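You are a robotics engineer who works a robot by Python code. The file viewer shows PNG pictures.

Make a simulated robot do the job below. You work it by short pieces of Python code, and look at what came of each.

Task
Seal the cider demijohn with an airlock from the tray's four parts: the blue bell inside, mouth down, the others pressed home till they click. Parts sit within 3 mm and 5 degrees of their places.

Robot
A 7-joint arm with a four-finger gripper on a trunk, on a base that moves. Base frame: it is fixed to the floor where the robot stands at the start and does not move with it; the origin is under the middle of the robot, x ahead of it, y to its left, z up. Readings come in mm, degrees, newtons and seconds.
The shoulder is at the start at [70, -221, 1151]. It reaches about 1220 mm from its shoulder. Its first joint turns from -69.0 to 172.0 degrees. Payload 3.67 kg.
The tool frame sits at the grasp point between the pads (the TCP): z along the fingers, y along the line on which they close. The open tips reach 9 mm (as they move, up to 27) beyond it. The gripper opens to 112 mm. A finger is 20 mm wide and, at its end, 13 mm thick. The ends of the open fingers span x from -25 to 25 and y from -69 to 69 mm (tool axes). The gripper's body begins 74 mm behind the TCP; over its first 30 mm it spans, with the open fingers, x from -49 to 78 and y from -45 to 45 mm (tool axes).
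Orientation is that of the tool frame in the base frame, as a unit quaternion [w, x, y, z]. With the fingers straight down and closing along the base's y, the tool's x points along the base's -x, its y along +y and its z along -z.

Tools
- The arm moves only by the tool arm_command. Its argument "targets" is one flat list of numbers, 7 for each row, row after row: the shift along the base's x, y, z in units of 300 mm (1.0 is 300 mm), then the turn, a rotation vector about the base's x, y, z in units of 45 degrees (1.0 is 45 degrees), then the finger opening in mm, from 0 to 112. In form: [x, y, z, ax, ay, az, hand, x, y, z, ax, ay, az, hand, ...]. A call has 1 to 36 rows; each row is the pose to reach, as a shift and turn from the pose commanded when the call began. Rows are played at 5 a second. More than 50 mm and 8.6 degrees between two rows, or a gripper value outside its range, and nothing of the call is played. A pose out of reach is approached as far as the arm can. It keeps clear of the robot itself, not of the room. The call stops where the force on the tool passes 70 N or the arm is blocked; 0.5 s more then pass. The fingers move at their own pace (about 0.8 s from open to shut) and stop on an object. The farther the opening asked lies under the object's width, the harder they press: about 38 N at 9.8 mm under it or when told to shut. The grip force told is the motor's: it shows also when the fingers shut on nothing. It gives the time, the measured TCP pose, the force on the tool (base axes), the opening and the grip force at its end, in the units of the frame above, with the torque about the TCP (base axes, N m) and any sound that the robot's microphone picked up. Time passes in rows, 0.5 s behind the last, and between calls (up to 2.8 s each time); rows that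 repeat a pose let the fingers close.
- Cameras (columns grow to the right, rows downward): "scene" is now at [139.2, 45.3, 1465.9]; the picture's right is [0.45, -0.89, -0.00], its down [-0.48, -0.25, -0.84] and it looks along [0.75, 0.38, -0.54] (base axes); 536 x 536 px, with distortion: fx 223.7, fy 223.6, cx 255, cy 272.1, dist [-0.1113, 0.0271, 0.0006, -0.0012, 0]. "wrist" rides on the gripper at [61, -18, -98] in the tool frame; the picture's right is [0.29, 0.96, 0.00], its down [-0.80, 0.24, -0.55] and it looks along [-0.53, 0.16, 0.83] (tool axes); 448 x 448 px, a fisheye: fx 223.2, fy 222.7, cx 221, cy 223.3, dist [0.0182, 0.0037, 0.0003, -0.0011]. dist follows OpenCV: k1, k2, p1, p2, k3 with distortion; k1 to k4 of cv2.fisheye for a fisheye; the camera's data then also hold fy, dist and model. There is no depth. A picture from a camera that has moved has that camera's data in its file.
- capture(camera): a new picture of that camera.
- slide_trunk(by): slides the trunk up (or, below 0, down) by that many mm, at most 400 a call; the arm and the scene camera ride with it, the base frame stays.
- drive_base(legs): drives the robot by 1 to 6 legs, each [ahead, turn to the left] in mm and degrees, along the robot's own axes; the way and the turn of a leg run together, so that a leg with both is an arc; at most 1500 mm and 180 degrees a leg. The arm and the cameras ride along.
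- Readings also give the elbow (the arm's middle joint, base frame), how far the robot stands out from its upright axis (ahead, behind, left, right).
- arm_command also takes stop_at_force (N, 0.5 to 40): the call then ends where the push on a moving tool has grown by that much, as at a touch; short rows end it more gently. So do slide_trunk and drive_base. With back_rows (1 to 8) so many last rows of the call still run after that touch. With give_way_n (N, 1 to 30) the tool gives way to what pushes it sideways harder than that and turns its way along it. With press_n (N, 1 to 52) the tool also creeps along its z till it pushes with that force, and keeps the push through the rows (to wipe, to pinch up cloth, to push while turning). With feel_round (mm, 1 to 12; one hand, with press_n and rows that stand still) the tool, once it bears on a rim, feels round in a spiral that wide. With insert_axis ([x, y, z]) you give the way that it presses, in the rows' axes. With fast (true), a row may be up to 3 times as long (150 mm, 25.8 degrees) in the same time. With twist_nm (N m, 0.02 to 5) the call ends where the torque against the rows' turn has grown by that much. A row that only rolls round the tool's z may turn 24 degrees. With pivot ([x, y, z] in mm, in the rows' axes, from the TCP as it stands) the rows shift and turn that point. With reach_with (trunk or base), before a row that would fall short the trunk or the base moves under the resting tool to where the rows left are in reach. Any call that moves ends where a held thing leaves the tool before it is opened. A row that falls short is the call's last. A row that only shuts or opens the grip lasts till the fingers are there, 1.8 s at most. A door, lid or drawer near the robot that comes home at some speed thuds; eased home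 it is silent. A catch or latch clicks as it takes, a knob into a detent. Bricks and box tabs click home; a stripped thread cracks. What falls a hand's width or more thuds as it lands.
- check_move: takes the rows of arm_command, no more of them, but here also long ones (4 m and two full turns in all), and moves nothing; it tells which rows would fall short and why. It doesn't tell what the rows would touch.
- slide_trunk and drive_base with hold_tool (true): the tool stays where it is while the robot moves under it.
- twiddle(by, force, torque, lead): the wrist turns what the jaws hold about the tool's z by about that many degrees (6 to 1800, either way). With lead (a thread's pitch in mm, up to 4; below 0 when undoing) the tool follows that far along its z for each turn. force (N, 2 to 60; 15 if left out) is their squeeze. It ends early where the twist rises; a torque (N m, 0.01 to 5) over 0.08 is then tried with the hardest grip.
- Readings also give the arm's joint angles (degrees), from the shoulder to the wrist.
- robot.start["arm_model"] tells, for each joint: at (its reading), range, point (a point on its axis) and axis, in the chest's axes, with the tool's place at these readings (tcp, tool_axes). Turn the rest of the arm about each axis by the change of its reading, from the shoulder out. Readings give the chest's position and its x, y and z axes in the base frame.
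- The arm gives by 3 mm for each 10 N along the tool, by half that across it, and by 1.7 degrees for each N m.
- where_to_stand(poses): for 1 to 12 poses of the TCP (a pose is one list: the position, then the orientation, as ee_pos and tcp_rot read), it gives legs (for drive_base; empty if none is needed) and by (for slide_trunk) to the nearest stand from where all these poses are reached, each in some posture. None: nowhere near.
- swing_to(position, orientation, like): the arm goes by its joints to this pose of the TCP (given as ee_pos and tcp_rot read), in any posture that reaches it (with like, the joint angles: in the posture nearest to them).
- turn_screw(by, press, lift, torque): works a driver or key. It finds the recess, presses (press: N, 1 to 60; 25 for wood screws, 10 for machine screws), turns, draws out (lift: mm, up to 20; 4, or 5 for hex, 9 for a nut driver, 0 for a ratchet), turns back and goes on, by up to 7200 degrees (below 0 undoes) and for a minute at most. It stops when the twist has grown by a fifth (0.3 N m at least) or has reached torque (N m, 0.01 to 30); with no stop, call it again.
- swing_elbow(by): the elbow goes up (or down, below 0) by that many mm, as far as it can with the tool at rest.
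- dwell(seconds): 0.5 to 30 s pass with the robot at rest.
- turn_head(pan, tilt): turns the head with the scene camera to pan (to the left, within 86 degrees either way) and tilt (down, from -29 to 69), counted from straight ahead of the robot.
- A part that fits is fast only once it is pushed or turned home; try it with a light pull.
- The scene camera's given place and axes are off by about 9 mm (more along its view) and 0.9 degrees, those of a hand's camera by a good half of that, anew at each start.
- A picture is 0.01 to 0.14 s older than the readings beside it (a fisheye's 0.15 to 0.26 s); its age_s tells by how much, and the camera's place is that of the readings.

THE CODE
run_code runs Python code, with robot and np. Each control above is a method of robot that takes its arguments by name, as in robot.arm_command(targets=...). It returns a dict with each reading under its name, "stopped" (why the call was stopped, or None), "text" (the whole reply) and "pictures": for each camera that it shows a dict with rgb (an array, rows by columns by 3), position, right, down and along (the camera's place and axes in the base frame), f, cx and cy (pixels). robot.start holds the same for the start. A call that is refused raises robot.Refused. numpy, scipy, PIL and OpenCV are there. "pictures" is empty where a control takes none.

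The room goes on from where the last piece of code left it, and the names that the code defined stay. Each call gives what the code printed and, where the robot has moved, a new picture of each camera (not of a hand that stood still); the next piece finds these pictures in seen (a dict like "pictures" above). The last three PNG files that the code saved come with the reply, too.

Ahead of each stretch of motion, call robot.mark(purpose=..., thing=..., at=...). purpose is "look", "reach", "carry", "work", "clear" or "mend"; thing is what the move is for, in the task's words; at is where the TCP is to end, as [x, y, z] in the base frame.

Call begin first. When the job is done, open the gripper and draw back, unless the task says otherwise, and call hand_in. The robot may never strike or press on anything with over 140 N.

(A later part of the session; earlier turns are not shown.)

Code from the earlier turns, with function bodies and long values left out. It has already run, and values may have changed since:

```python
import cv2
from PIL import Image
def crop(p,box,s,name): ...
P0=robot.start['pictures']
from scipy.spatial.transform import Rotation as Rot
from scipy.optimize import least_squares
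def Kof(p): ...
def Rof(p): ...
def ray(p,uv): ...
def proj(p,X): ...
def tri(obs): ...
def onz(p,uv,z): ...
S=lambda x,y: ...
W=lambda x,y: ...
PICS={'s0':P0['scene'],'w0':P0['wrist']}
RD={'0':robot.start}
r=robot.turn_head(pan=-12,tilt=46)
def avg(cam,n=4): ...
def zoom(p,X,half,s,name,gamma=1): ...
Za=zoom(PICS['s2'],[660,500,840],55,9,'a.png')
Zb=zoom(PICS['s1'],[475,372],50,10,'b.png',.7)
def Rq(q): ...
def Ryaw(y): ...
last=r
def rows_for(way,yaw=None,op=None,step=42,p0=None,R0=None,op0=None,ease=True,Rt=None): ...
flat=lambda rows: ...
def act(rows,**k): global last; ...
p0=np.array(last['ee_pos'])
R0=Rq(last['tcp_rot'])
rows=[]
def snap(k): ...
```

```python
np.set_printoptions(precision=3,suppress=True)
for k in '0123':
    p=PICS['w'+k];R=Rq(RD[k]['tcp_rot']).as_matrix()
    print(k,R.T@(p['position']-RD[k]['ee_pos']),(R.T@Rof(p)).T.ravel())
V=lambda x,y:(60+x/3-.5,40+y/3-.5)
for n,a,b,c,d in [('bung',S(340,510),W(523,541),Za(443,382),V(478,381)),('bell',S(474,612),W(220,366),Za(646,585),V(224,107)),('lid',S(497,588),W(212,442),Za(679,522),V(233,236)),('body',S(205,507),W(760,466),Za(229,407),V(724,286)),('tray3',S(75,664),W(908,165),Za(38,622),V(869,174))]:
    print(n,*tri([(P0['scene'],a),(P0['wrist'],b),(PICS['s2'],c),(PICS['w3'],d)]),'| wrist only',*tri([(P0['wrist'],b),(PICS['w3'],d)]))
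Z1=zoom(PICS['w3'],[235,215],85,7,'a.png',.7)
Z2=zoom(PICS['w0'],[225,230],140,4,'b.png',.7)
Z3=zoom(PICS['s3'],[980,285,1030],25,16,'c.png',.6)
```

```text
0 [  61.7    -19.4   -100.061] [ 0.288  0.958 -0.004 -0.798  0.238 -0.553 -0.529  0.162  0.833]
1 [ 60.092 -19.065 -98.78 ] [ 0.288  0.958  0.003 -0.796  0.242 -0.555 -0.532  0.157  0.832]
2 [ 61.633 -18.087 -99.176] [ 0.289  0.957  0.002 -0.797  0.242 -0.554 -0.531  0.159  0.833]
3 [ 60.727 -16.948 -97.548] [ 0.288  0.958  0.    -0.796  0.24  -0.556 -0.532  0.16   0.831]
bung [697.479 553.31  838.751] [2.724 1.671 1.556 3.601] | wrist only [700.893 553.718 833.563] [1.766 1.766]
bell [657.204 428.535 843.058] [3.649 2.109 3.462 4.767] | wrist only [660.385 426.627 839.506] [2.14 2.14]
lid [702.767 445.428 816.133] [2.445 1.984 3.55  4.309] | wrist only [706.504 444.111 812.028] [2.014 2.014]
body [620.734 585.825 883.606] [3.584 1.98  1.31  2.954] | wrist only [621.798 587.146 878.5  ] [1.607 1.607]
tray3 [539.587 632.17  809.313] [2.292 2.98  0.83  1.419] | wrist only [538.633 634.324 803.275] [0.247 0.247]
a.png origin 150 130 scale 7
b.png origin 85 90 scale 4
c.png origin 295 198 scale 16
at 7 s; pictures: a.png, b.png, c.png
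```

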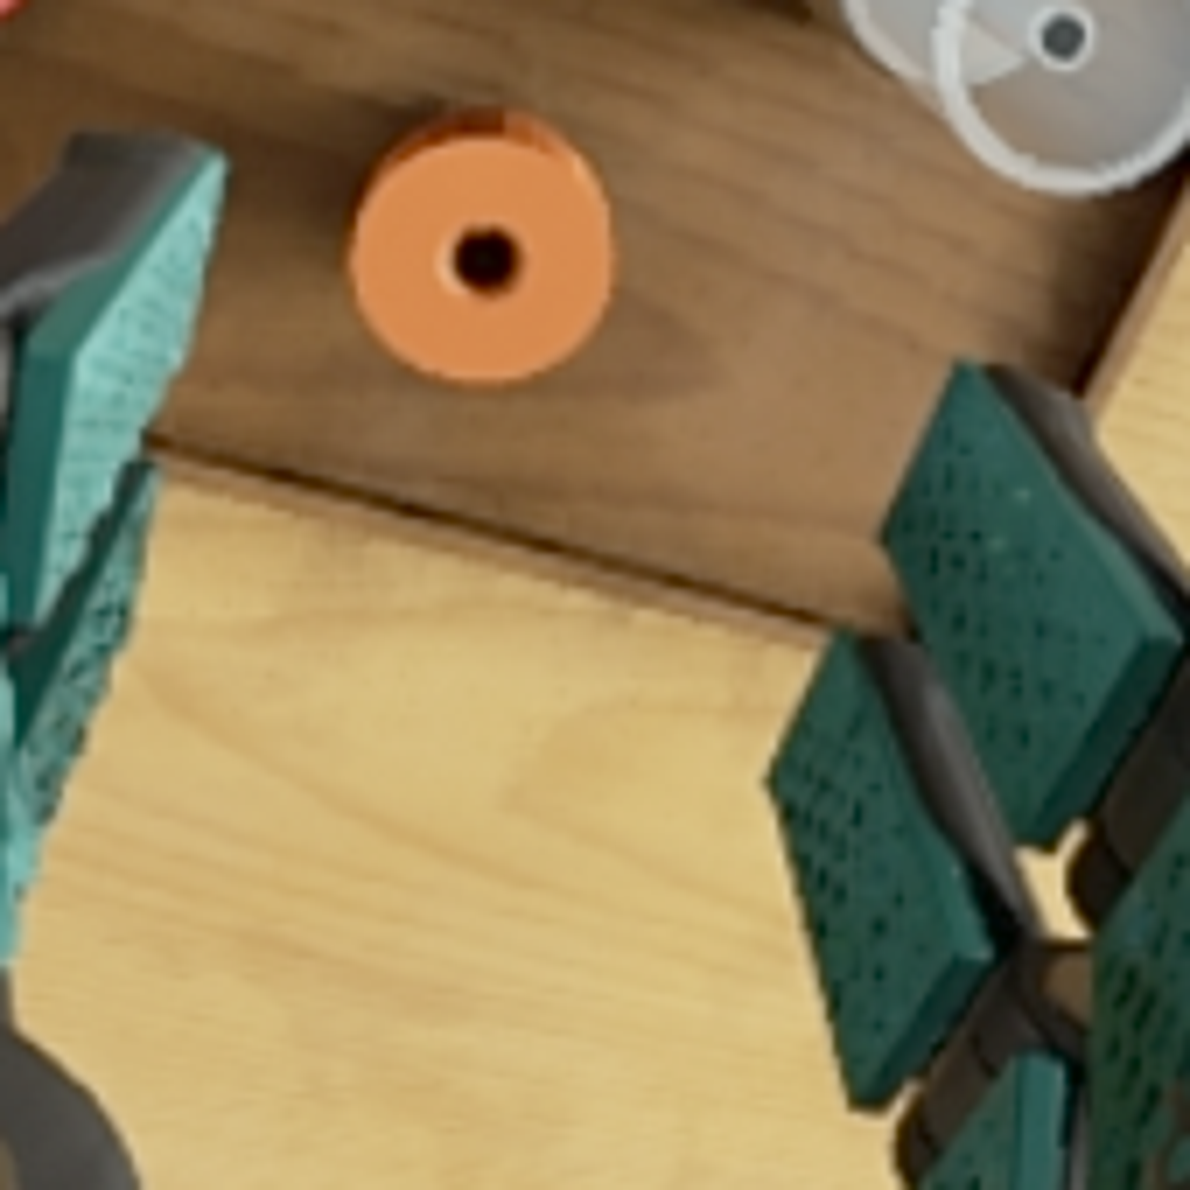

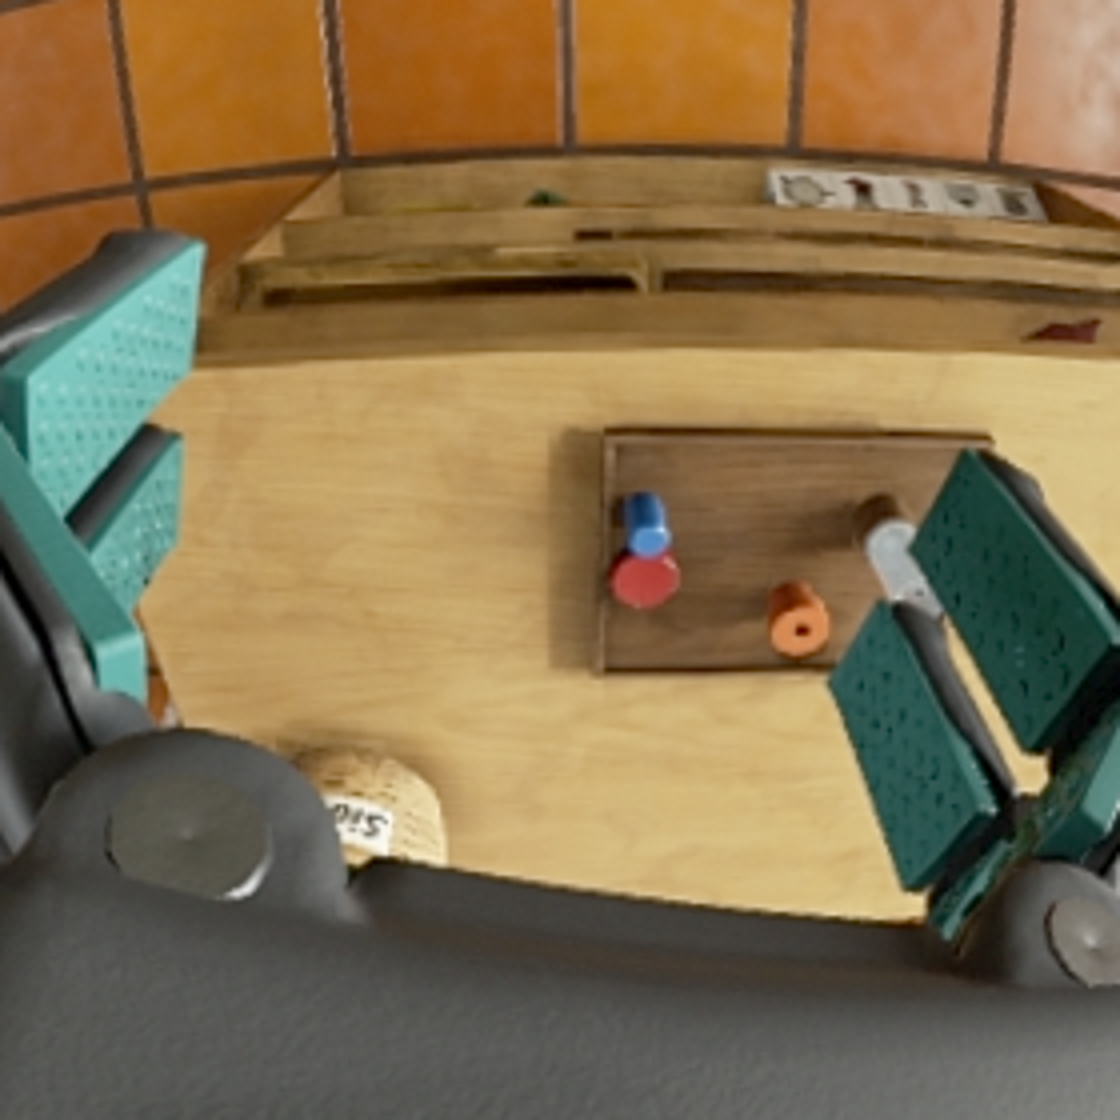

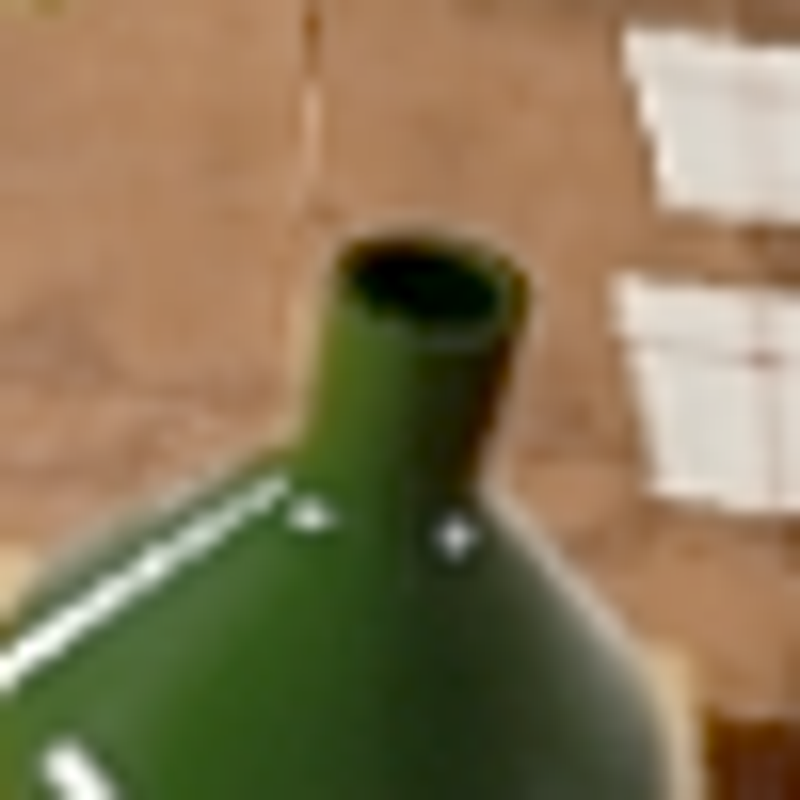

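```python
Tc=np.array([61,-18.2,-98.4]);Rc=np.array([[0.288,0.958,0],[-0.797,0.2405,-0.5545],[-0.531,0.1595,0.832]]).T
Rc=Rot.from_matrix(Rc).as_matrix()
def toolcam():
    p=dict(PICS['w0']);p['position']=Tc.copy();p['right'],p['down'],p['along']=Rc.T;return p
def corr(p,c):
    q=dict(p);R=Rot.from_matrix(Rof(p)).as_matrix();q['position']=p['position']+R@c[:3]
    q['right'],q['down'],q['along']=(R@Rot.from_rotvec(c[3:6],degrees=True).as_matrix()).T;return q
FING=[] # key, x, side, upper, uv, opening
for x,u in zip((25,5,-5,-25),[(965,450),(908,552),(877,602),(828,684)]): FING.append(('0',x,1,0,Z2(*u),112))
for x,u in zip((25,5,-5,-25),[(206,243),(192,370),(182,433),(177,545)]): FING.append(('0',x,-1,0,Z2(*u),112))
for x,u in zip((25,5,-5,-25),[(1110,645),(1026,750),(985,810),(903,890)]): FING.append(('0',x,1,1,Z2(*u),112))
FING.append(('0',25,-1,1,Z2(22,380),112))
for x,u in zip((25,5,-5,-25),[(958,362),(880,542),(836,632),(765,782)]): FING.append(('3',x,1,0,Z1(*u),65.8))
for x,u in zip((25,5,-5,-25),[(1148,637),(1018,845),(962,955),(850,1105)]): FING.append(('3',x,1,1,Z1(*u),65.8))
for x,u in zip((25,5,-5,-25),[(227,155),(183,362),(160,463),(130,640)]): FING.append(('3',x,-1,0,Z1(*u),65.8))
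FING.append(('3',25,-1,1,Z1(72,355),65.8))
def fres(v):
    c=v[:6];tz={'0':v[6],'3':v[7]};L=v[8];p=corr(toolcam(),c);res=[]
    for k,x,s,up,uv,o in FING:
        xx=x+v[10]*(1 if x in(25,-5) else -1)
        res+=list((proj(p,[xx,s*(o/2+v[9]),tz[k]-L*up])-uv)/.5)
    return res
f=least_squares(lambda v:np.r_[fres(v),v[:3]/3,v[3:6]/.4,(v[6]-9)/.5,v[9]/.5,v[10]/.5],np.r_[np.zeros(6),9,22,38,0,0])
print(f.x,np.sqrt(np.mean(np.array(fres(f.x))**2))*.5); print(np.sqrt(np.diag(np.linalg.inv(f.jac.T@f.jac))))
print(np.array(fres(f.x)).reshape(-1,2).T*.5)
```

```text
[-1.648  1.543 -6.115  0.825 -0.419  1.032  9.165 24.48  46.38   1.213
 -0.406] 1.0064764733038776
[0.353 0.475 0.618 0.162 0.149 0.065 0.493 0.544 0.291 0.174 0.074]
[[-0.123  0.563  0.955  0.856 -1.168 -1.198 -0.056 -0.342  0.589 -0.231
  -1.44   0.553  2.707  0.474  0.523  0.855  1.089 -1.279 -0.373 -1.516
  -0.105 -1.468 -1.181 -0.775 -0.805  2.328]
 [-0.519 -0.9   -0.453 -0.172  0.071  0.113  0.661 -1.383 -1.585  1.524
   0.68   1.977 -0.144 -0.194 -0.582 -0.26  -0.336 -0.977  0.615  0.173
   1.962  0.196 -0.55  -0.008 -1.125  0.813]]
at 7 s; pictures: none, as the robot has not moved
```

```python
OBS={'bung':[('s0',S(340,510)),('w0',W(523,541)),('s2',Za(443,382)),('w3',Z1(485,260))],
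'bell':[('s0',S(474,612)),('w0',W(220,366)),('s2',Za(646,585)),('w3',V(224,107))],
'lid':[('s0',S(497,588)),('w0',W(212,442)),('s2',Za(679,522)),('w3',V(233,236))],
'tube':[('s0',S(205,507)),('w0',W(760,466)),('s2',Za(229,407)),('w3',Z1(1062,38))],
'tray1':[('s0',S(497,742)),('w0',W(128,152)),('s2',Za(680,780))],
'tray2':[('s0',S(582,513)),('w0',W(112,632)),('s2',Za(812,376)),('w3',V(145,428))],
'tray3':[('s0',S(75,664)),('w0',W(908,165)),('s2',Za(38,622)),('w3',V(869,174))],
'neck':[('s0',(265+430/14-.5,232+155/14-.5)),('s1',Zb(764,184)),('s3',Z3(428,283))]}
Z4=zoom(PICS['w2'],[100,160],64,8,'a.png',.7)
Z5=zoom(PICS['s1'],[324,372],52,10,'b.png',.7)
Z6=zoom(PICS['w3'],[140,105],85,6,'c.png',.7)
```

```text
a.png origin 36 96 scale 8
b.png origin 272 320 scale 10
c.png origin 55 20 scale 6
at 7 s; pictures: a.png, b.png, c.png
```

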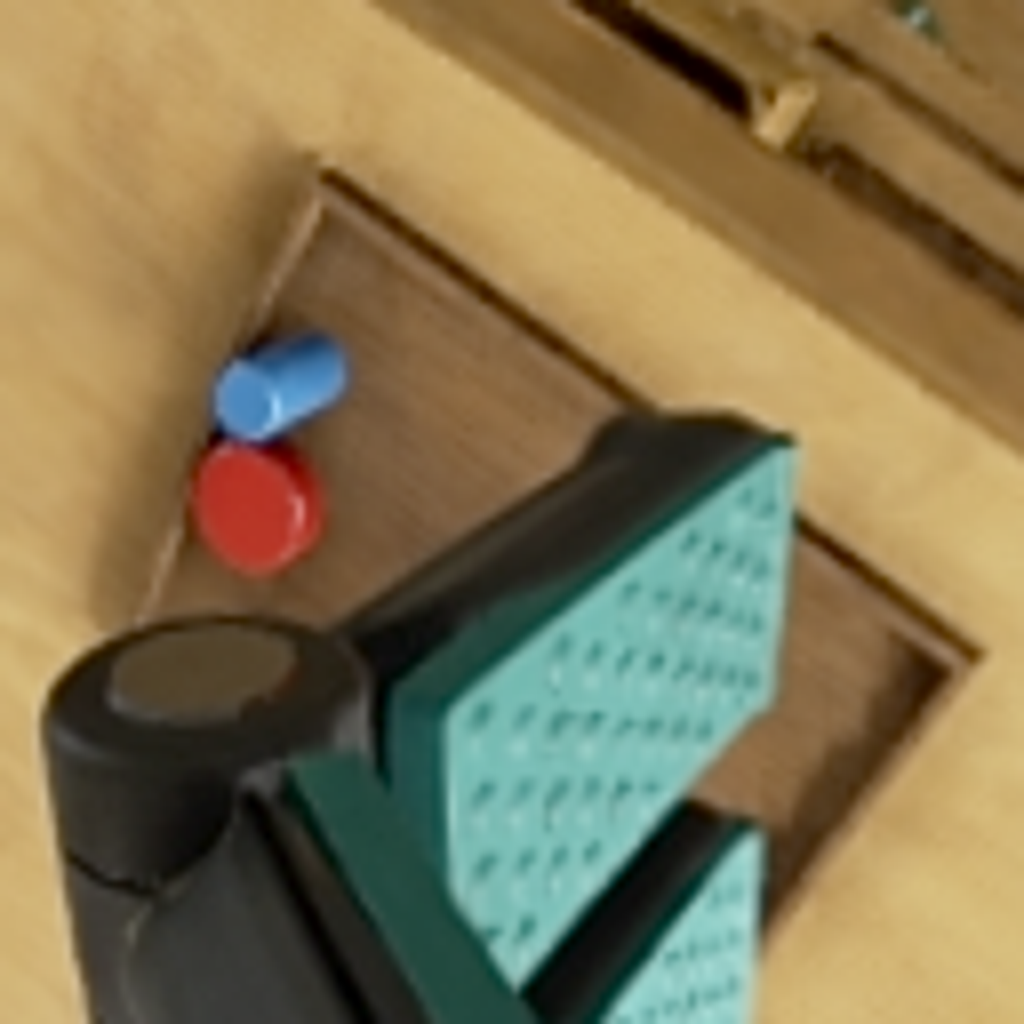

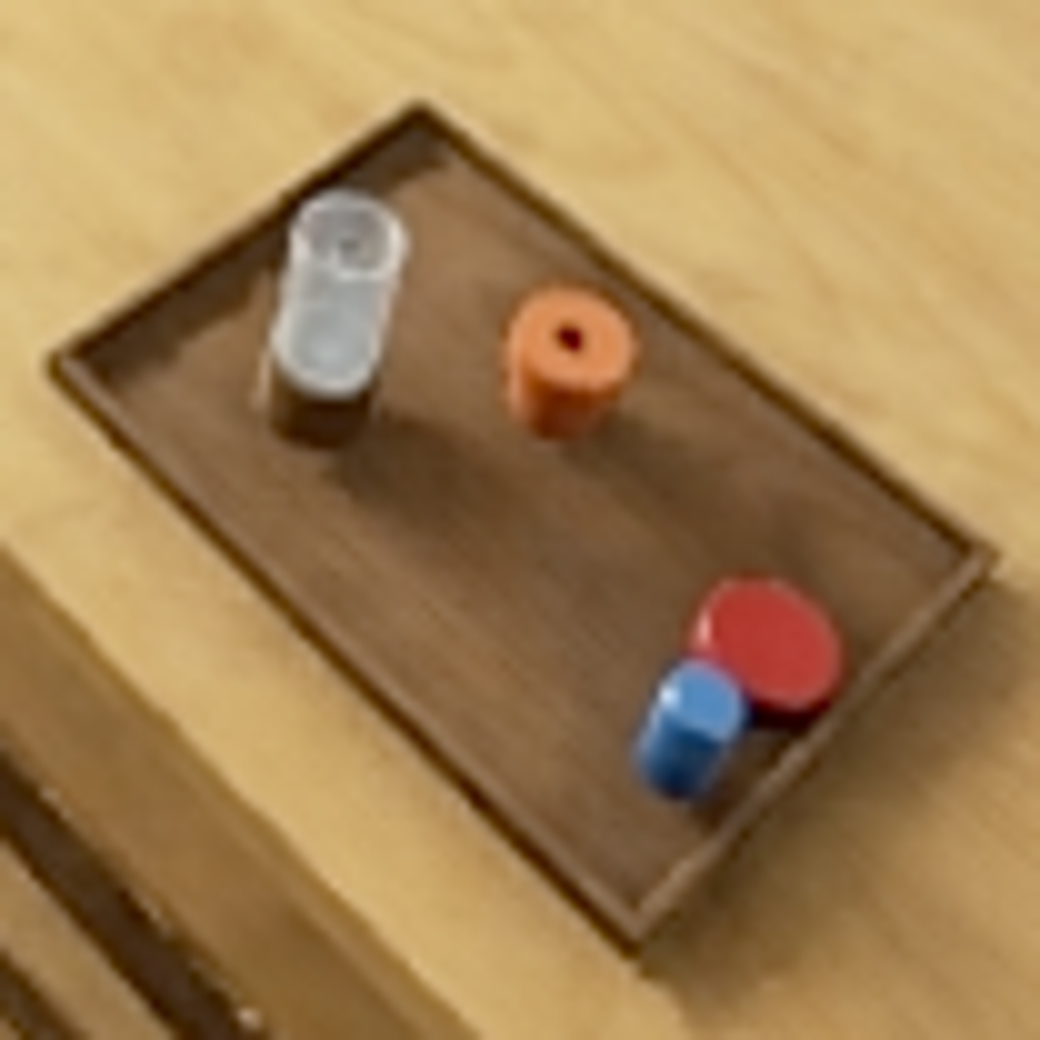

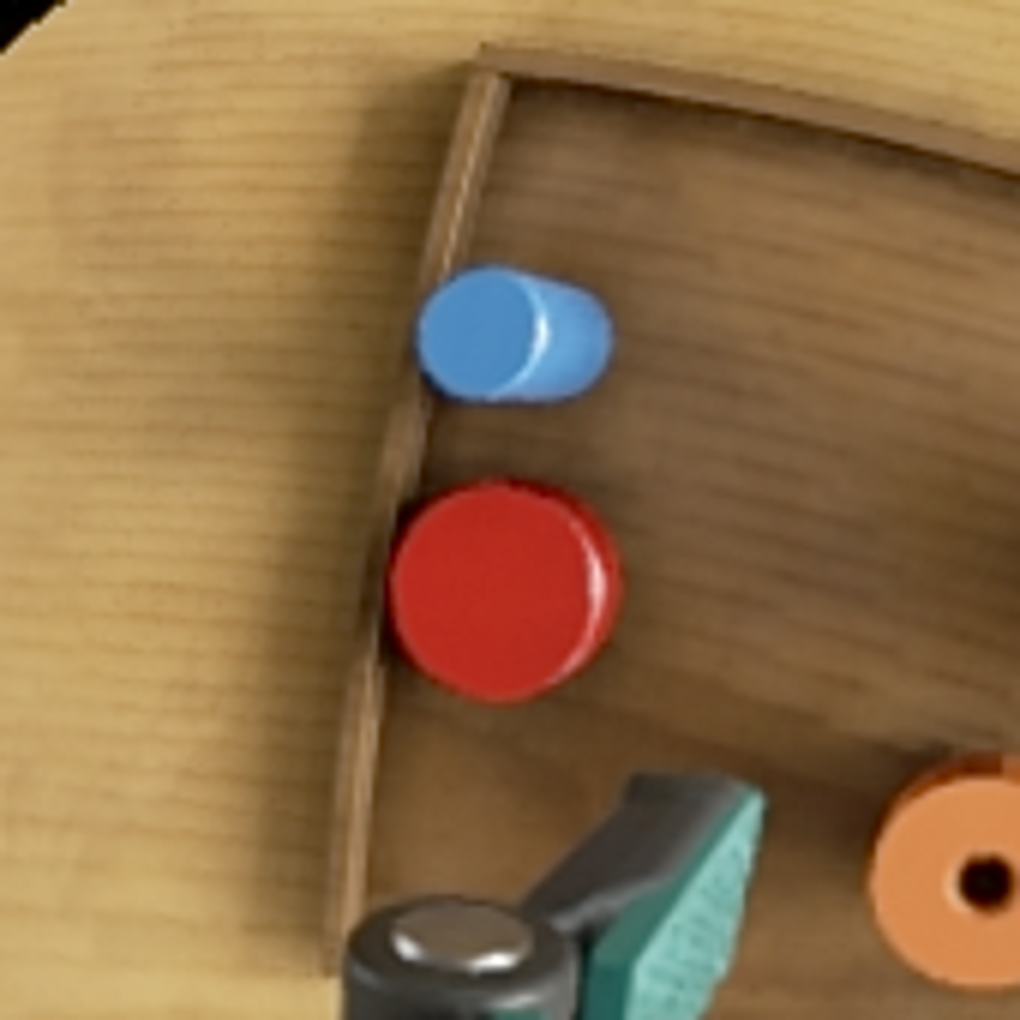

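```python
OBS['bung']+=[('s1',Z5(570,338))]
OBS['bell'][3]=('w3',Z6(481,333));OBS['lid'][3]=('w3',Z6(494,592))
OBS['bell']+=[('s1',Z5(702,700)),('w2',Z4(247,400))]
OBS['lid']+=[('s1',Z5(769,643)),('w2',Z4(250,509))]
OBS['tube']+=[('s1',Z5(347,244))]
OBS['tray1']+=[('s1',Z5(636,940)),('w2',Z4(316,178)),('w3',Z6(478,52))]
OBS['tray2']+=[('s1',Z5(1002,552))]
OBS['tray3']+=[('s1',Z5(45,360)),('w2',Z4(982,662))]
def fres2(c,g):
    tz={'0':g[0],'3':g[1]};p=corr(toolcam(),c);res=[]
    for k,x,s,up,uv,o in FING:
        xx=x+g[4+2*up]*(1 if x in(25,-5) else -1)
        res+=list((proj(p,[xx,s*(o/2+g[3+2*up]+(g[7+up] if k=='0' else 0)),tz[k]-g[2]*up])-uv)/.6)
    return res
def bundle(usef=True,show=True):
    names=list(OBS);keys=sorted({k for n in names for k,_ in OBS[n]})
    X0=np.array([tri([(PICS[k],u) for k,u in OBS[n]])[0] for n in names])
    def un(v): return v[:6],v[6:12],v[12:21],v[21:21+6*len(keys)].reshape(-1,6),v[21+6*len(keys):].reshape(-1,3)
    def cams(v):
        cw,cs,g,e,X=un(v);return {k:corr(PICS[k],(cw if k[0]=='w' else cs)+e[i]) for i,k in enumerate(keys)}
    def ores(v):
        C=cams(v);X=un(v)[4]
        return np.concatenate([(proj(C[k],X[i])-u)/(.6 if n.startswith('tray') else .3) for i,n in enumerate(names) for k,u in OBS[n]])
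    def F(v):
        cw,cs,g,e,X=un(v)
        return np.r_[ores(v),fres2(cw,g) if usef else [],cw[:3]/[3,3,5],cw[3:]/.5,cs[:3]/[5,5,8],cs[3:]/.7,(e/[.5,.5,.5,.05,.05,.05]).ravel(),(g-[9,23,45,0,0,0,0,0,0])/[.5,5,10,.7,.4,1.5,.4,.5,.5]]
    f=least_squares(F,np.r_[np.zeros(12),9,23,45,np.zeros(6),np.zeros(6*len(keys)),X0.ravel()],loss='soft_l1',f_scale=1.5)
    sd=un(np.sqrt(np.diag(np.linalg.inv(f.jac.T@f.jac))));cw,cs,g,e,X=un(f.x)
    if show:
        print('cw',cw,sd[0]);print('cs',cs);print('g',g,'rms',np.sqrt(np.mean(ores(f.x)**2)),np.sqrt(np.mean(np.array(fres2(cw,g))**2)))
        for i,n in enumerate(names): print(n,X[i].round(1),sd[4][i].round(1))
    return cw,cs,dict(zip(names,X)),cams(f.x)
bundle(False);cw,cs,PT,CAM=bundle()
```

```text
cw [ 1.05  -3.392 -3.416 -0.293 -0.397  0.487] [2.615 2.817 3.724 0.164 0.117 0.208]
cs [  6.486  -2.213 -12.876   0.072  -0.036  -0.666]
g [ 9. 23. 45.  0. -0. -0. -0.  0.  0.] rms 0.5861782303662415 8.458347536274992
bung [697.6 549.6 840.2] [2.4 2.7 4.8]
bell [657.1 424.5 842. ] [2.1 2.4 4.4]
lid [703.6 441.2 815.7] [2.3 2.5 4.6]
tube [619.7 581.9 886.2] [2.1 2.6 4.3]
tray1 [612.5 382.3 807.2] [2.  2.3 4.5]
tray2 [802.5 437.9 809.2] [3.2 2.9 5.4]
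tray3 [538.7 630.7 808.6] [2.  2.6 4.5]
neck [1006.4  285.2 1055.7] [11.3  3.8  8.4]
cw [-1.584 -1.343 -5.007 -0.283 -0.406  0.654] [0.261 0.429 0.81  0.126 0.104 0.079]
cs [  7.723  -3.94  -15.147   0.089   0.08   -0.57 ]
g [ 9.039 24.009 43.699  0.201 -0.228  2.315 -0.585  0.034  0.307] rms 0.5870947236079342 0.79629741585731
bung [700.  548.  841.9] [1.1 0.9 2.1]
bell [659.  422.8 843.7] [0.9 0.7 1.4]
lid [705.6 439.5 817.4] [1.  0.8 1.6]
tube [622.  580.6 888.2] [0.8 0.9 1.6]
tray1 [614.3 380.7 808.9] [1.  0.9 1.8]
tray2 [804.7 435.9 810.9] [2.2 1.1 2.9]
tray3 [540.9 629.7 810.6] [1.1 1.2 2. ]
neck [1008.9  282.4 1057.6] [10.7  2.4  6.5]
at 7 s; pictures: none, as the robot has not moved
```

```python
def circ(c,r,n=90):
    t=np.linspace(0,2*np.pi,n,endpoint=False);return np.array(c,float)+r*np.c_[np.cos(t),np.sin(t),0*t]
def over(p,X,half,s,name,circs=(),gamma=.7,pts=(),n=40,save=True):
    u=proj(p,X) if len(X)==3 else X
    x0,y0=int(round(u[0]))-half,int(round(u[1]))-half
    a=(255*(p['rgb']/255.)**gamma).astype(np.uint8)
    im=np.array(Image.fromarray(a).crop((x0,y0,x0+2*half,y0+2*half)).resize((2*half*s,2*half*s),Image.BICUBIC))
    cols=[(0,255,0),(0,255,255),(255,0,255),(255,255,0),(255,255,255),(0,0,255)]
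    for i,(c,r_) in enumerate(circs):
        for q in proj(p,circ(c,r_,n)): cv2.circle(im,(int((q[0]-x0+.5)*s),int((q[1]-y0+.5)*s)),2,cols[i%6],-1)
    for X_ in pts:
        q=proj(p,X_);cv2.drawMarker(im,(int((q[0]-x0+.5)*s),int((q[1]-y0+.5)*s)),(255,0,0),0,10,1)
    if not save: return im
    Image.fromarray(im).save(name)
    return lambda x,y:(x0+x/s-.5,y0+y/s-.5)
def fitc(p,uvs,z):
    P=onz(p,np.array(uvs),z)[:,:2];A=np.c_[2*P,np.ones(len(P))];s=np.linalg.lstsq(A,(P**2).sum(1),rcond=None)[0]
    r_=np.sqrt(s[2]+s[0]**2+s[1]**2);return s[:2].round(2),round(r_,2),np.std(np.linalg.norm(P-s[:2],axis=1)).round(2)
w=CAM['w3']
print('bung',fitc(w,[Z1(350,260),Z1(616,255),Z1(485,384),Z1(480,137)],842))
print('hole',fitc(w,[Z1(450,260),Z1(522,260),Z1(486,295),Z1(486,226)],841))
print('bell',fitc(w,[Z6(417,335),Z6(545,330),Z6(488,266),Z6(478,402)],843.7))
print('lid',fitc(w,[Z6(390,590),Z6(601,590),Z6(500,482),Z6(495,703)],817.4))
for z in (888,892,896,900): print('body rim',z,fitc(w,[V(669,287),V(795,290),V(733,226),V(730,353)],z))
for z in (820,830,840): print('body bottom',z,fitc(w,[V(628,255),V(680,206),V(660,303),V(715,219)],z))
for z in (795,800,805): print(z,np.linalg.norm(onz(w,Z6(613,342),z)[:2]-PT['bell'][:2]),np.linalg.norm(onz(w,Z6(624,580),z)[:2]-PT['lid'][:2]))
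b=PT['bung']
cc=[(b,19.5),(b-[0,0,16],19.5),(b-[0,0,40],14.5)]
ims=[over(CAM[k],b-[0,0,15],14,20,'',c_,save=False,n=24) for c_ in ([],cc) for k in ('s1','s2','w0')]
Image.fromarray(np.vstack([np.hstack(ims[:3]),np.hstack(ims[3:])])).save('a.png')
Z7=over(w,PT['tube']-[0,0,25],42,12,'b.png')
```

```text
bung (array([700.72, 548.1 ]), np.float64(20.49), np.float64(0.05))
hole (array([700.31, 548.38]), np.float64(5.64), np.float64(0.08))
bell (array([659.2 , 422.81]), np.float64(11.58), np.float64(0.19))
lid (array([706.  , 439.38]), np.float64(21.91), np.float64(0.07))
body rim 888 (array([621.44, 583.58]), np.float64(19.03), np.float64(0.23))
body rim 892 (array([621.64, 581.89]), np.float64(18.61), np.float64(0.23))
body rim 896 (array([621.84, 580.2 ]), np.float64(18.2), np.float64(0.22))
body rim 900 (array([622.05, 578.5 ]), np.float64(17.78), np.float64(0.22))
body bottom 820 (array([620.95, 586.63]), np.float64(19.88), np.float64(0.24))
body bottom 830 (array([621.34, 583.42]), np.float64(19.09), np.float64(0.23))
body bottom 840 (array([621.73, 580.21]), np.float64(18.3), np.float64(0.22))
795 9.396657511181974 20.11716191818039
800 10.796386270047048 21.443627514113643
805 12.200774801431889 22.78881731021527
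at 7 s; pictures: a.png, b.png
```

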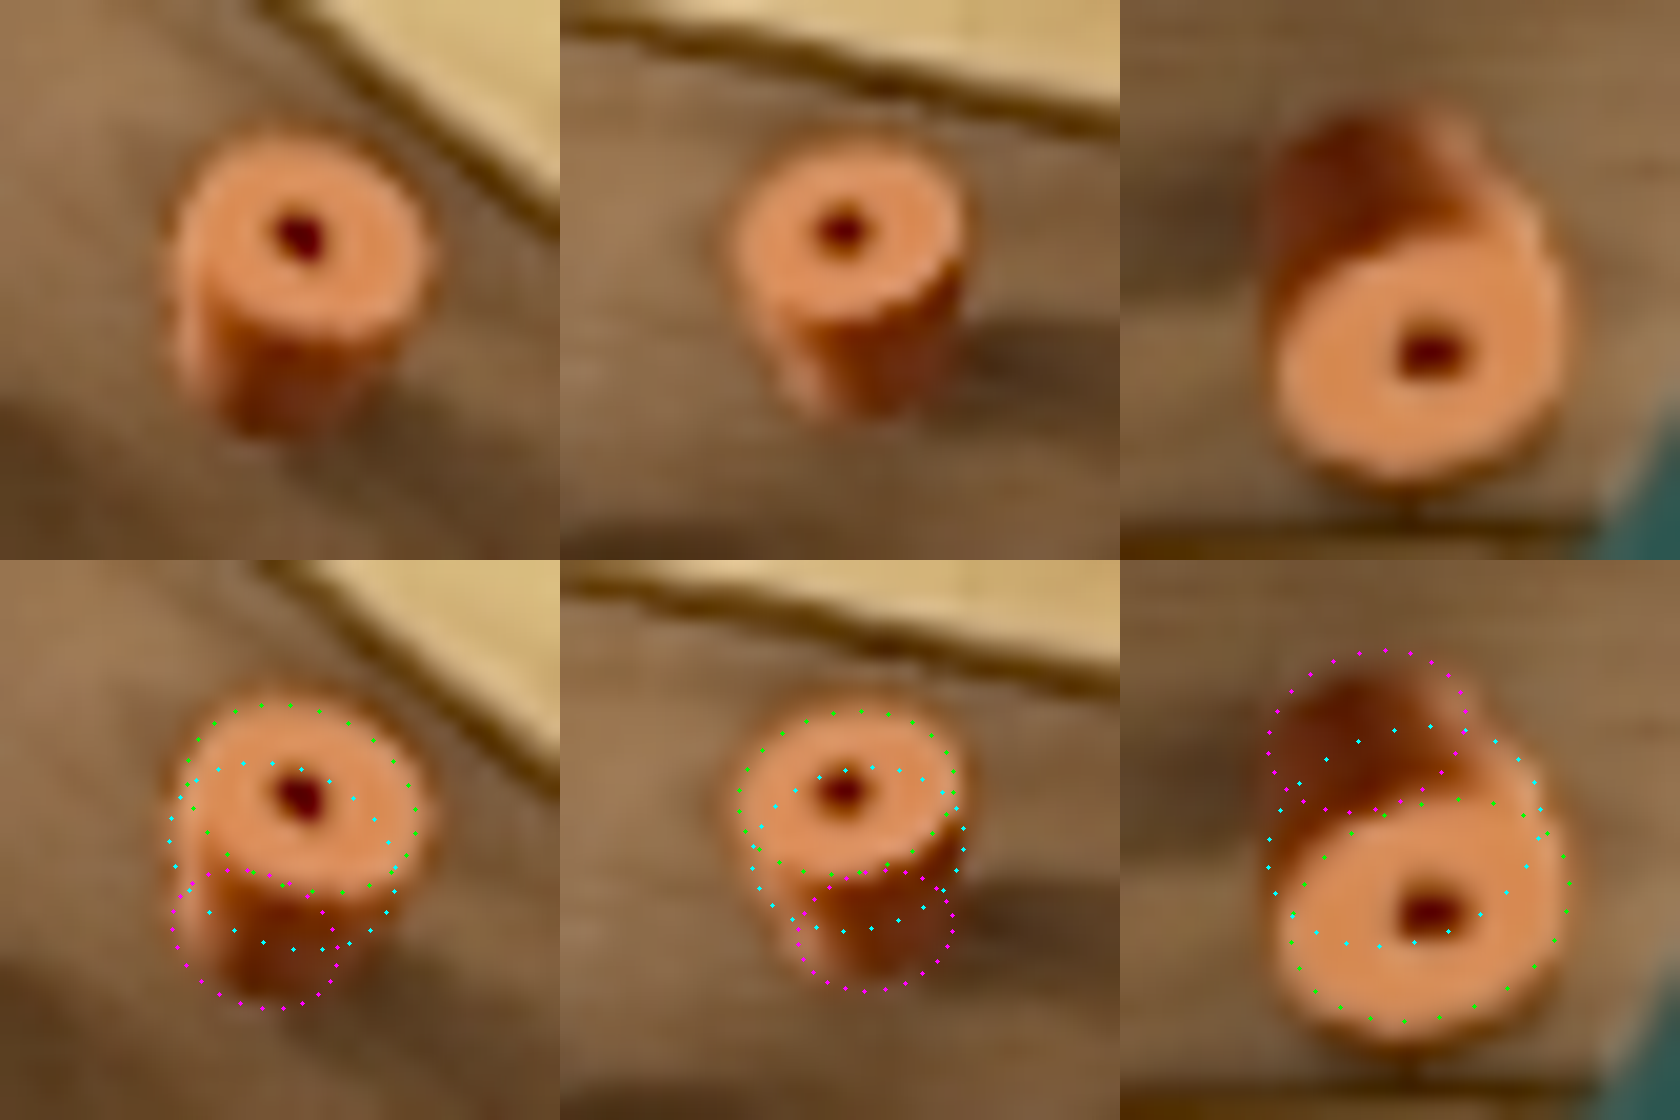

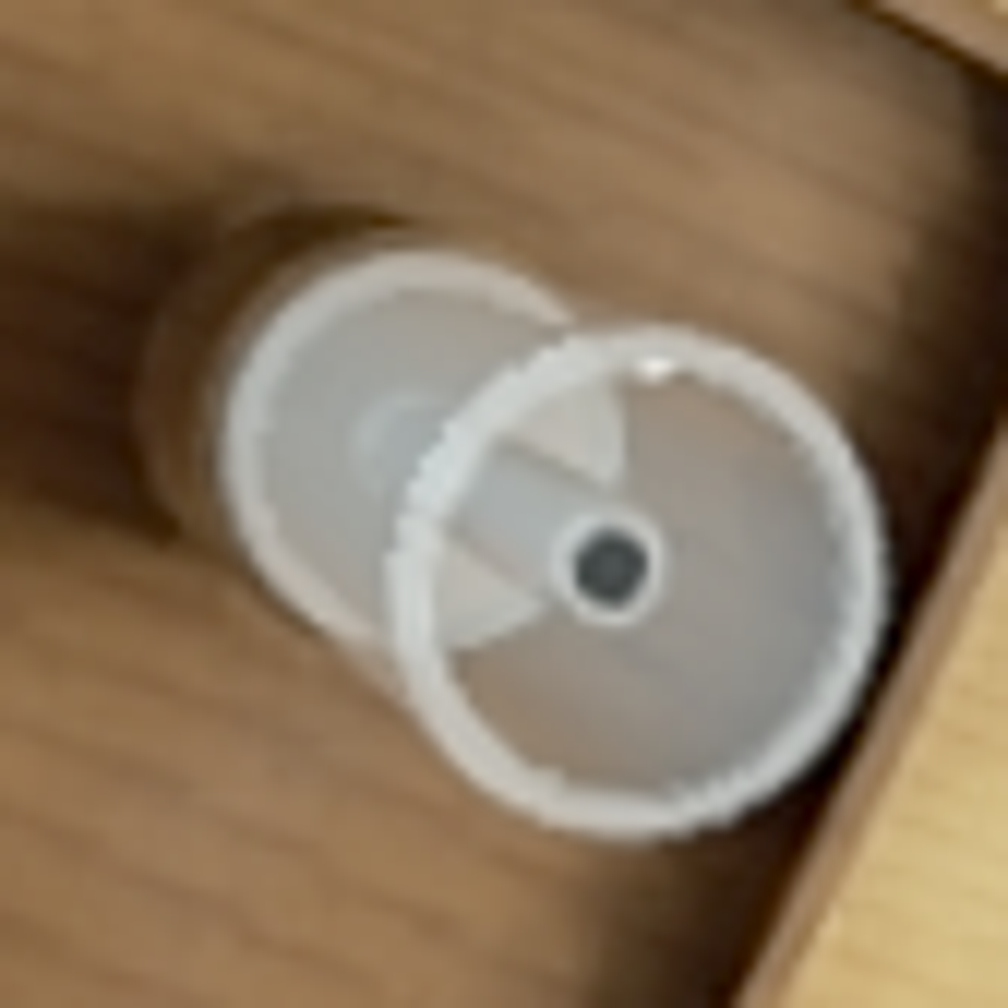

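```python
robot.mark(purpose='reach',thing='bung',at=[700.4,548,856])
CMD=np.array([686,544,970.3]);CR=Ryaw(17)
def go(way,yaw=None,op=None,step=42,Rt=None,ease=True,hold=0,**k):
    global CMD,CR
    rows=rows_for(way,yaw=yaw,op=op,step=step,p0=CMD,R0=CR,Rt=Rt,ease=ease)
    rows+= [rows[-1]]*hold
    r=act(rows,**k)
    if Rt is not None: CR=Rt
    elif yaw is not None: CR=Ryaw(yaw)
    if r['stopped']: print('STOPPED',r['stopped']);CMD=np.array(r['ee_pos'],float)
    else: CMD=np.array(way[-1],float)
    return r
go([[700.4,548,905],[700.4,548,856]],op=66,step=28)
snap('4')
def tcp_cam(k):
    p=PICS['w'+k];R=Rot.from_matrix(Rof(p)).as_matrix()@Rc.T
    return p['position']-R@Tc,(Rot.from_matrix(R)*CR.inv()).as_rotvec(degrees=True),(Rq(RD[k]['tcp_rot'])*CR.inv()).as_rotvec(degrees=True)
print(tcp_cam('3'),tcp_cam('4'))
w=corr(PICS['w4'],cw);b=np.array([700.4,548,842])
Z8=over(w,b,64,8,'a.png',[(b,20.5),(b-[0,0,15],20.5),(b,5.6),(b-[0,0,39],14.5)])
```

```text
t: 8.5
ee_pos: [699.6, 547.5, 853.0]
tcp_rot: [0.002, -0.15, 0.989, -0.002]
wrist_force: [0.1, 1.3, -0.6]
torque: [0.0, 0.0, -0.01]
opening: 65.7
grip_force: 0.2
joint angles: [99.8, 25.9, 69.6, 106.6, 94.0, 72.3, -76.9]
joints allow a turn about the tool's z of: [250.0, -90.0]
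(array([686.207, 544.77 , 969.943]), array([-0.054, -0.083,  0.241]), array([-0.113, -0.017,  0.248])) (array([699.557, 548.381, 853.72 ]), array([-0.095, -0.085,  0.33 ]), array([-0.193, -0.26 ,  0.248]))
at 9 s; pictures: scene, wrist, w.png, a.png
```

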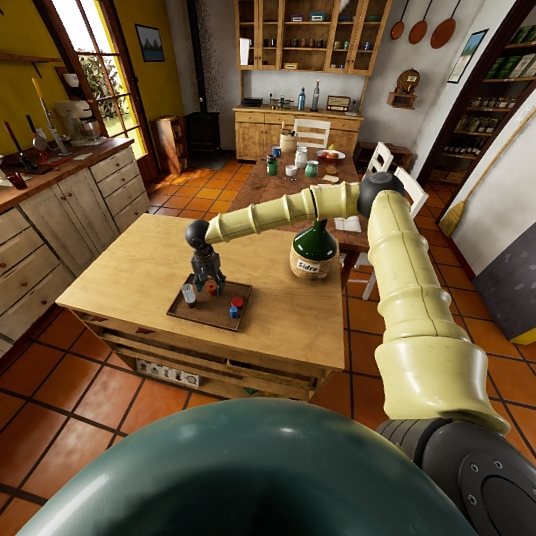

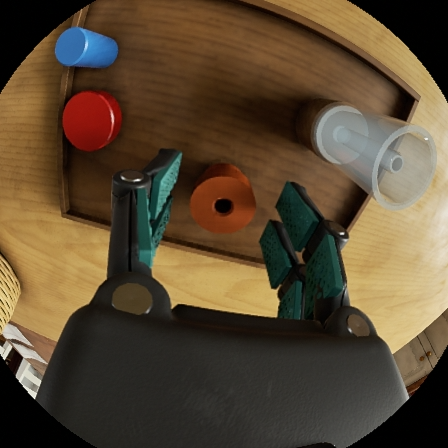

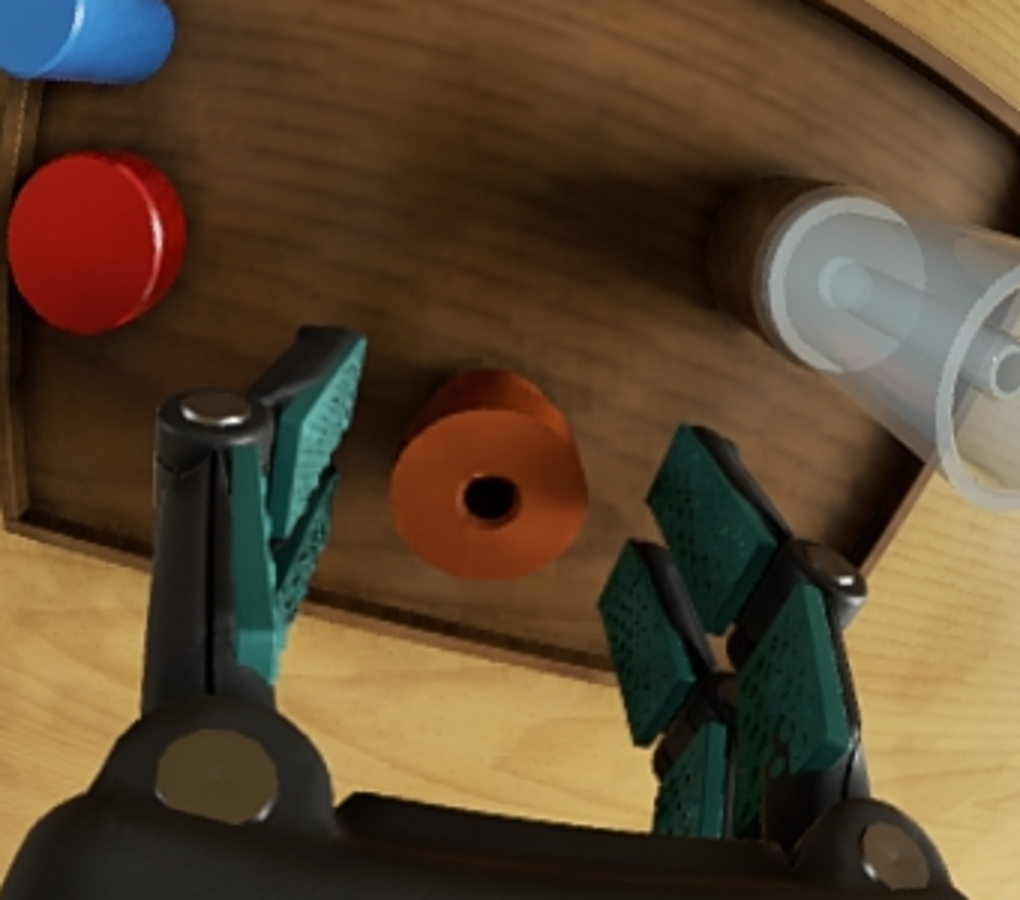

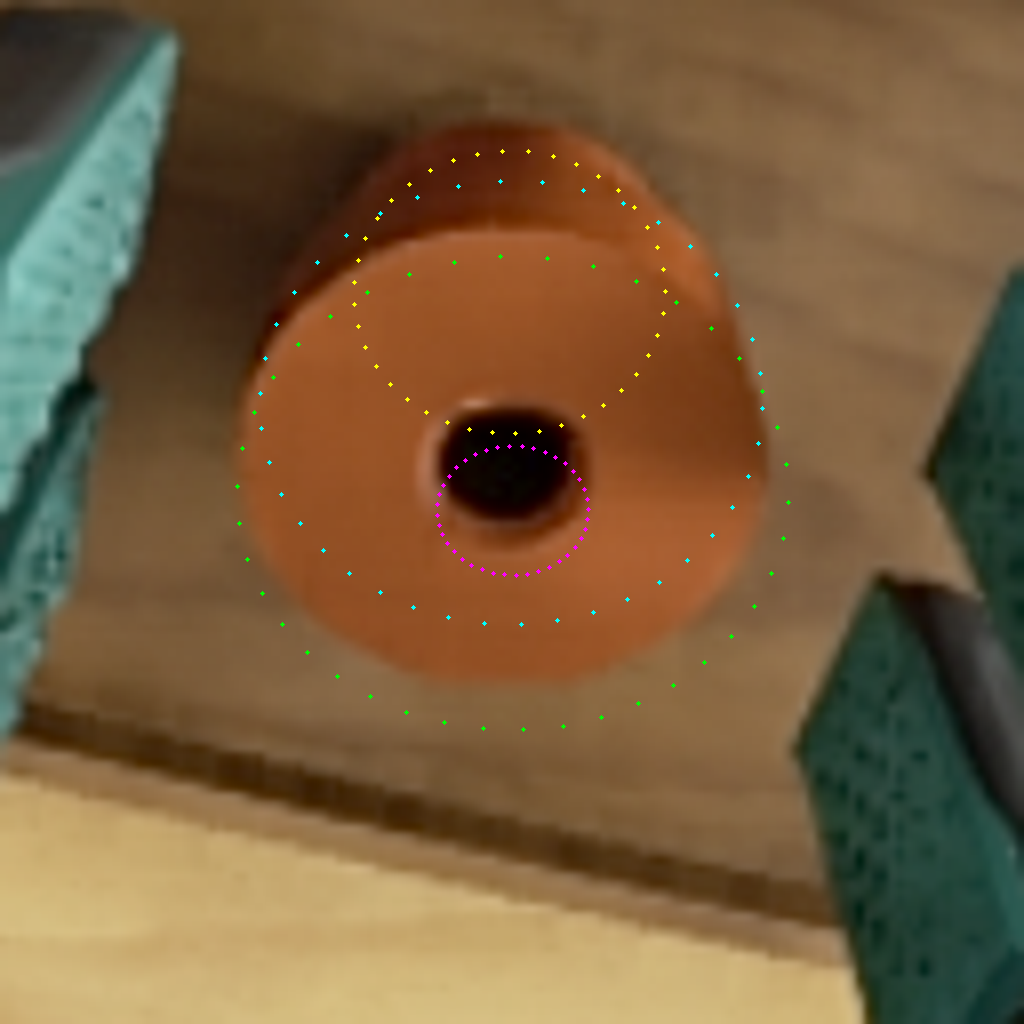

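```python
c=robot.capture(camera='wrist');print(c['text']);print(c.keys());p=c['pictures']['wrist'];print(p['position'],PICS['w4']['position'],p['age_s'])
print(np.abs(p['rgb'].astype(float)-PICS['w4']['rgb']).mean())
Z9=zoom(PICS['w4'],[100,115],105,5,'a.png',.7)
Z10=zoom(PICS['w4'],[368,150],80,7,'b.png',.8)
```

```text
taken
dict_keys(['stopped', 'text', 'taken', 'pictures'])
[646.6 513.  952.1] [646.6 513.  952.1] 0.237
2.7863503799957483
a.png origin -5 10 scale 5
b.png origin 288 70 scale 7
at 9 s; pictures: a.png, b.png
```

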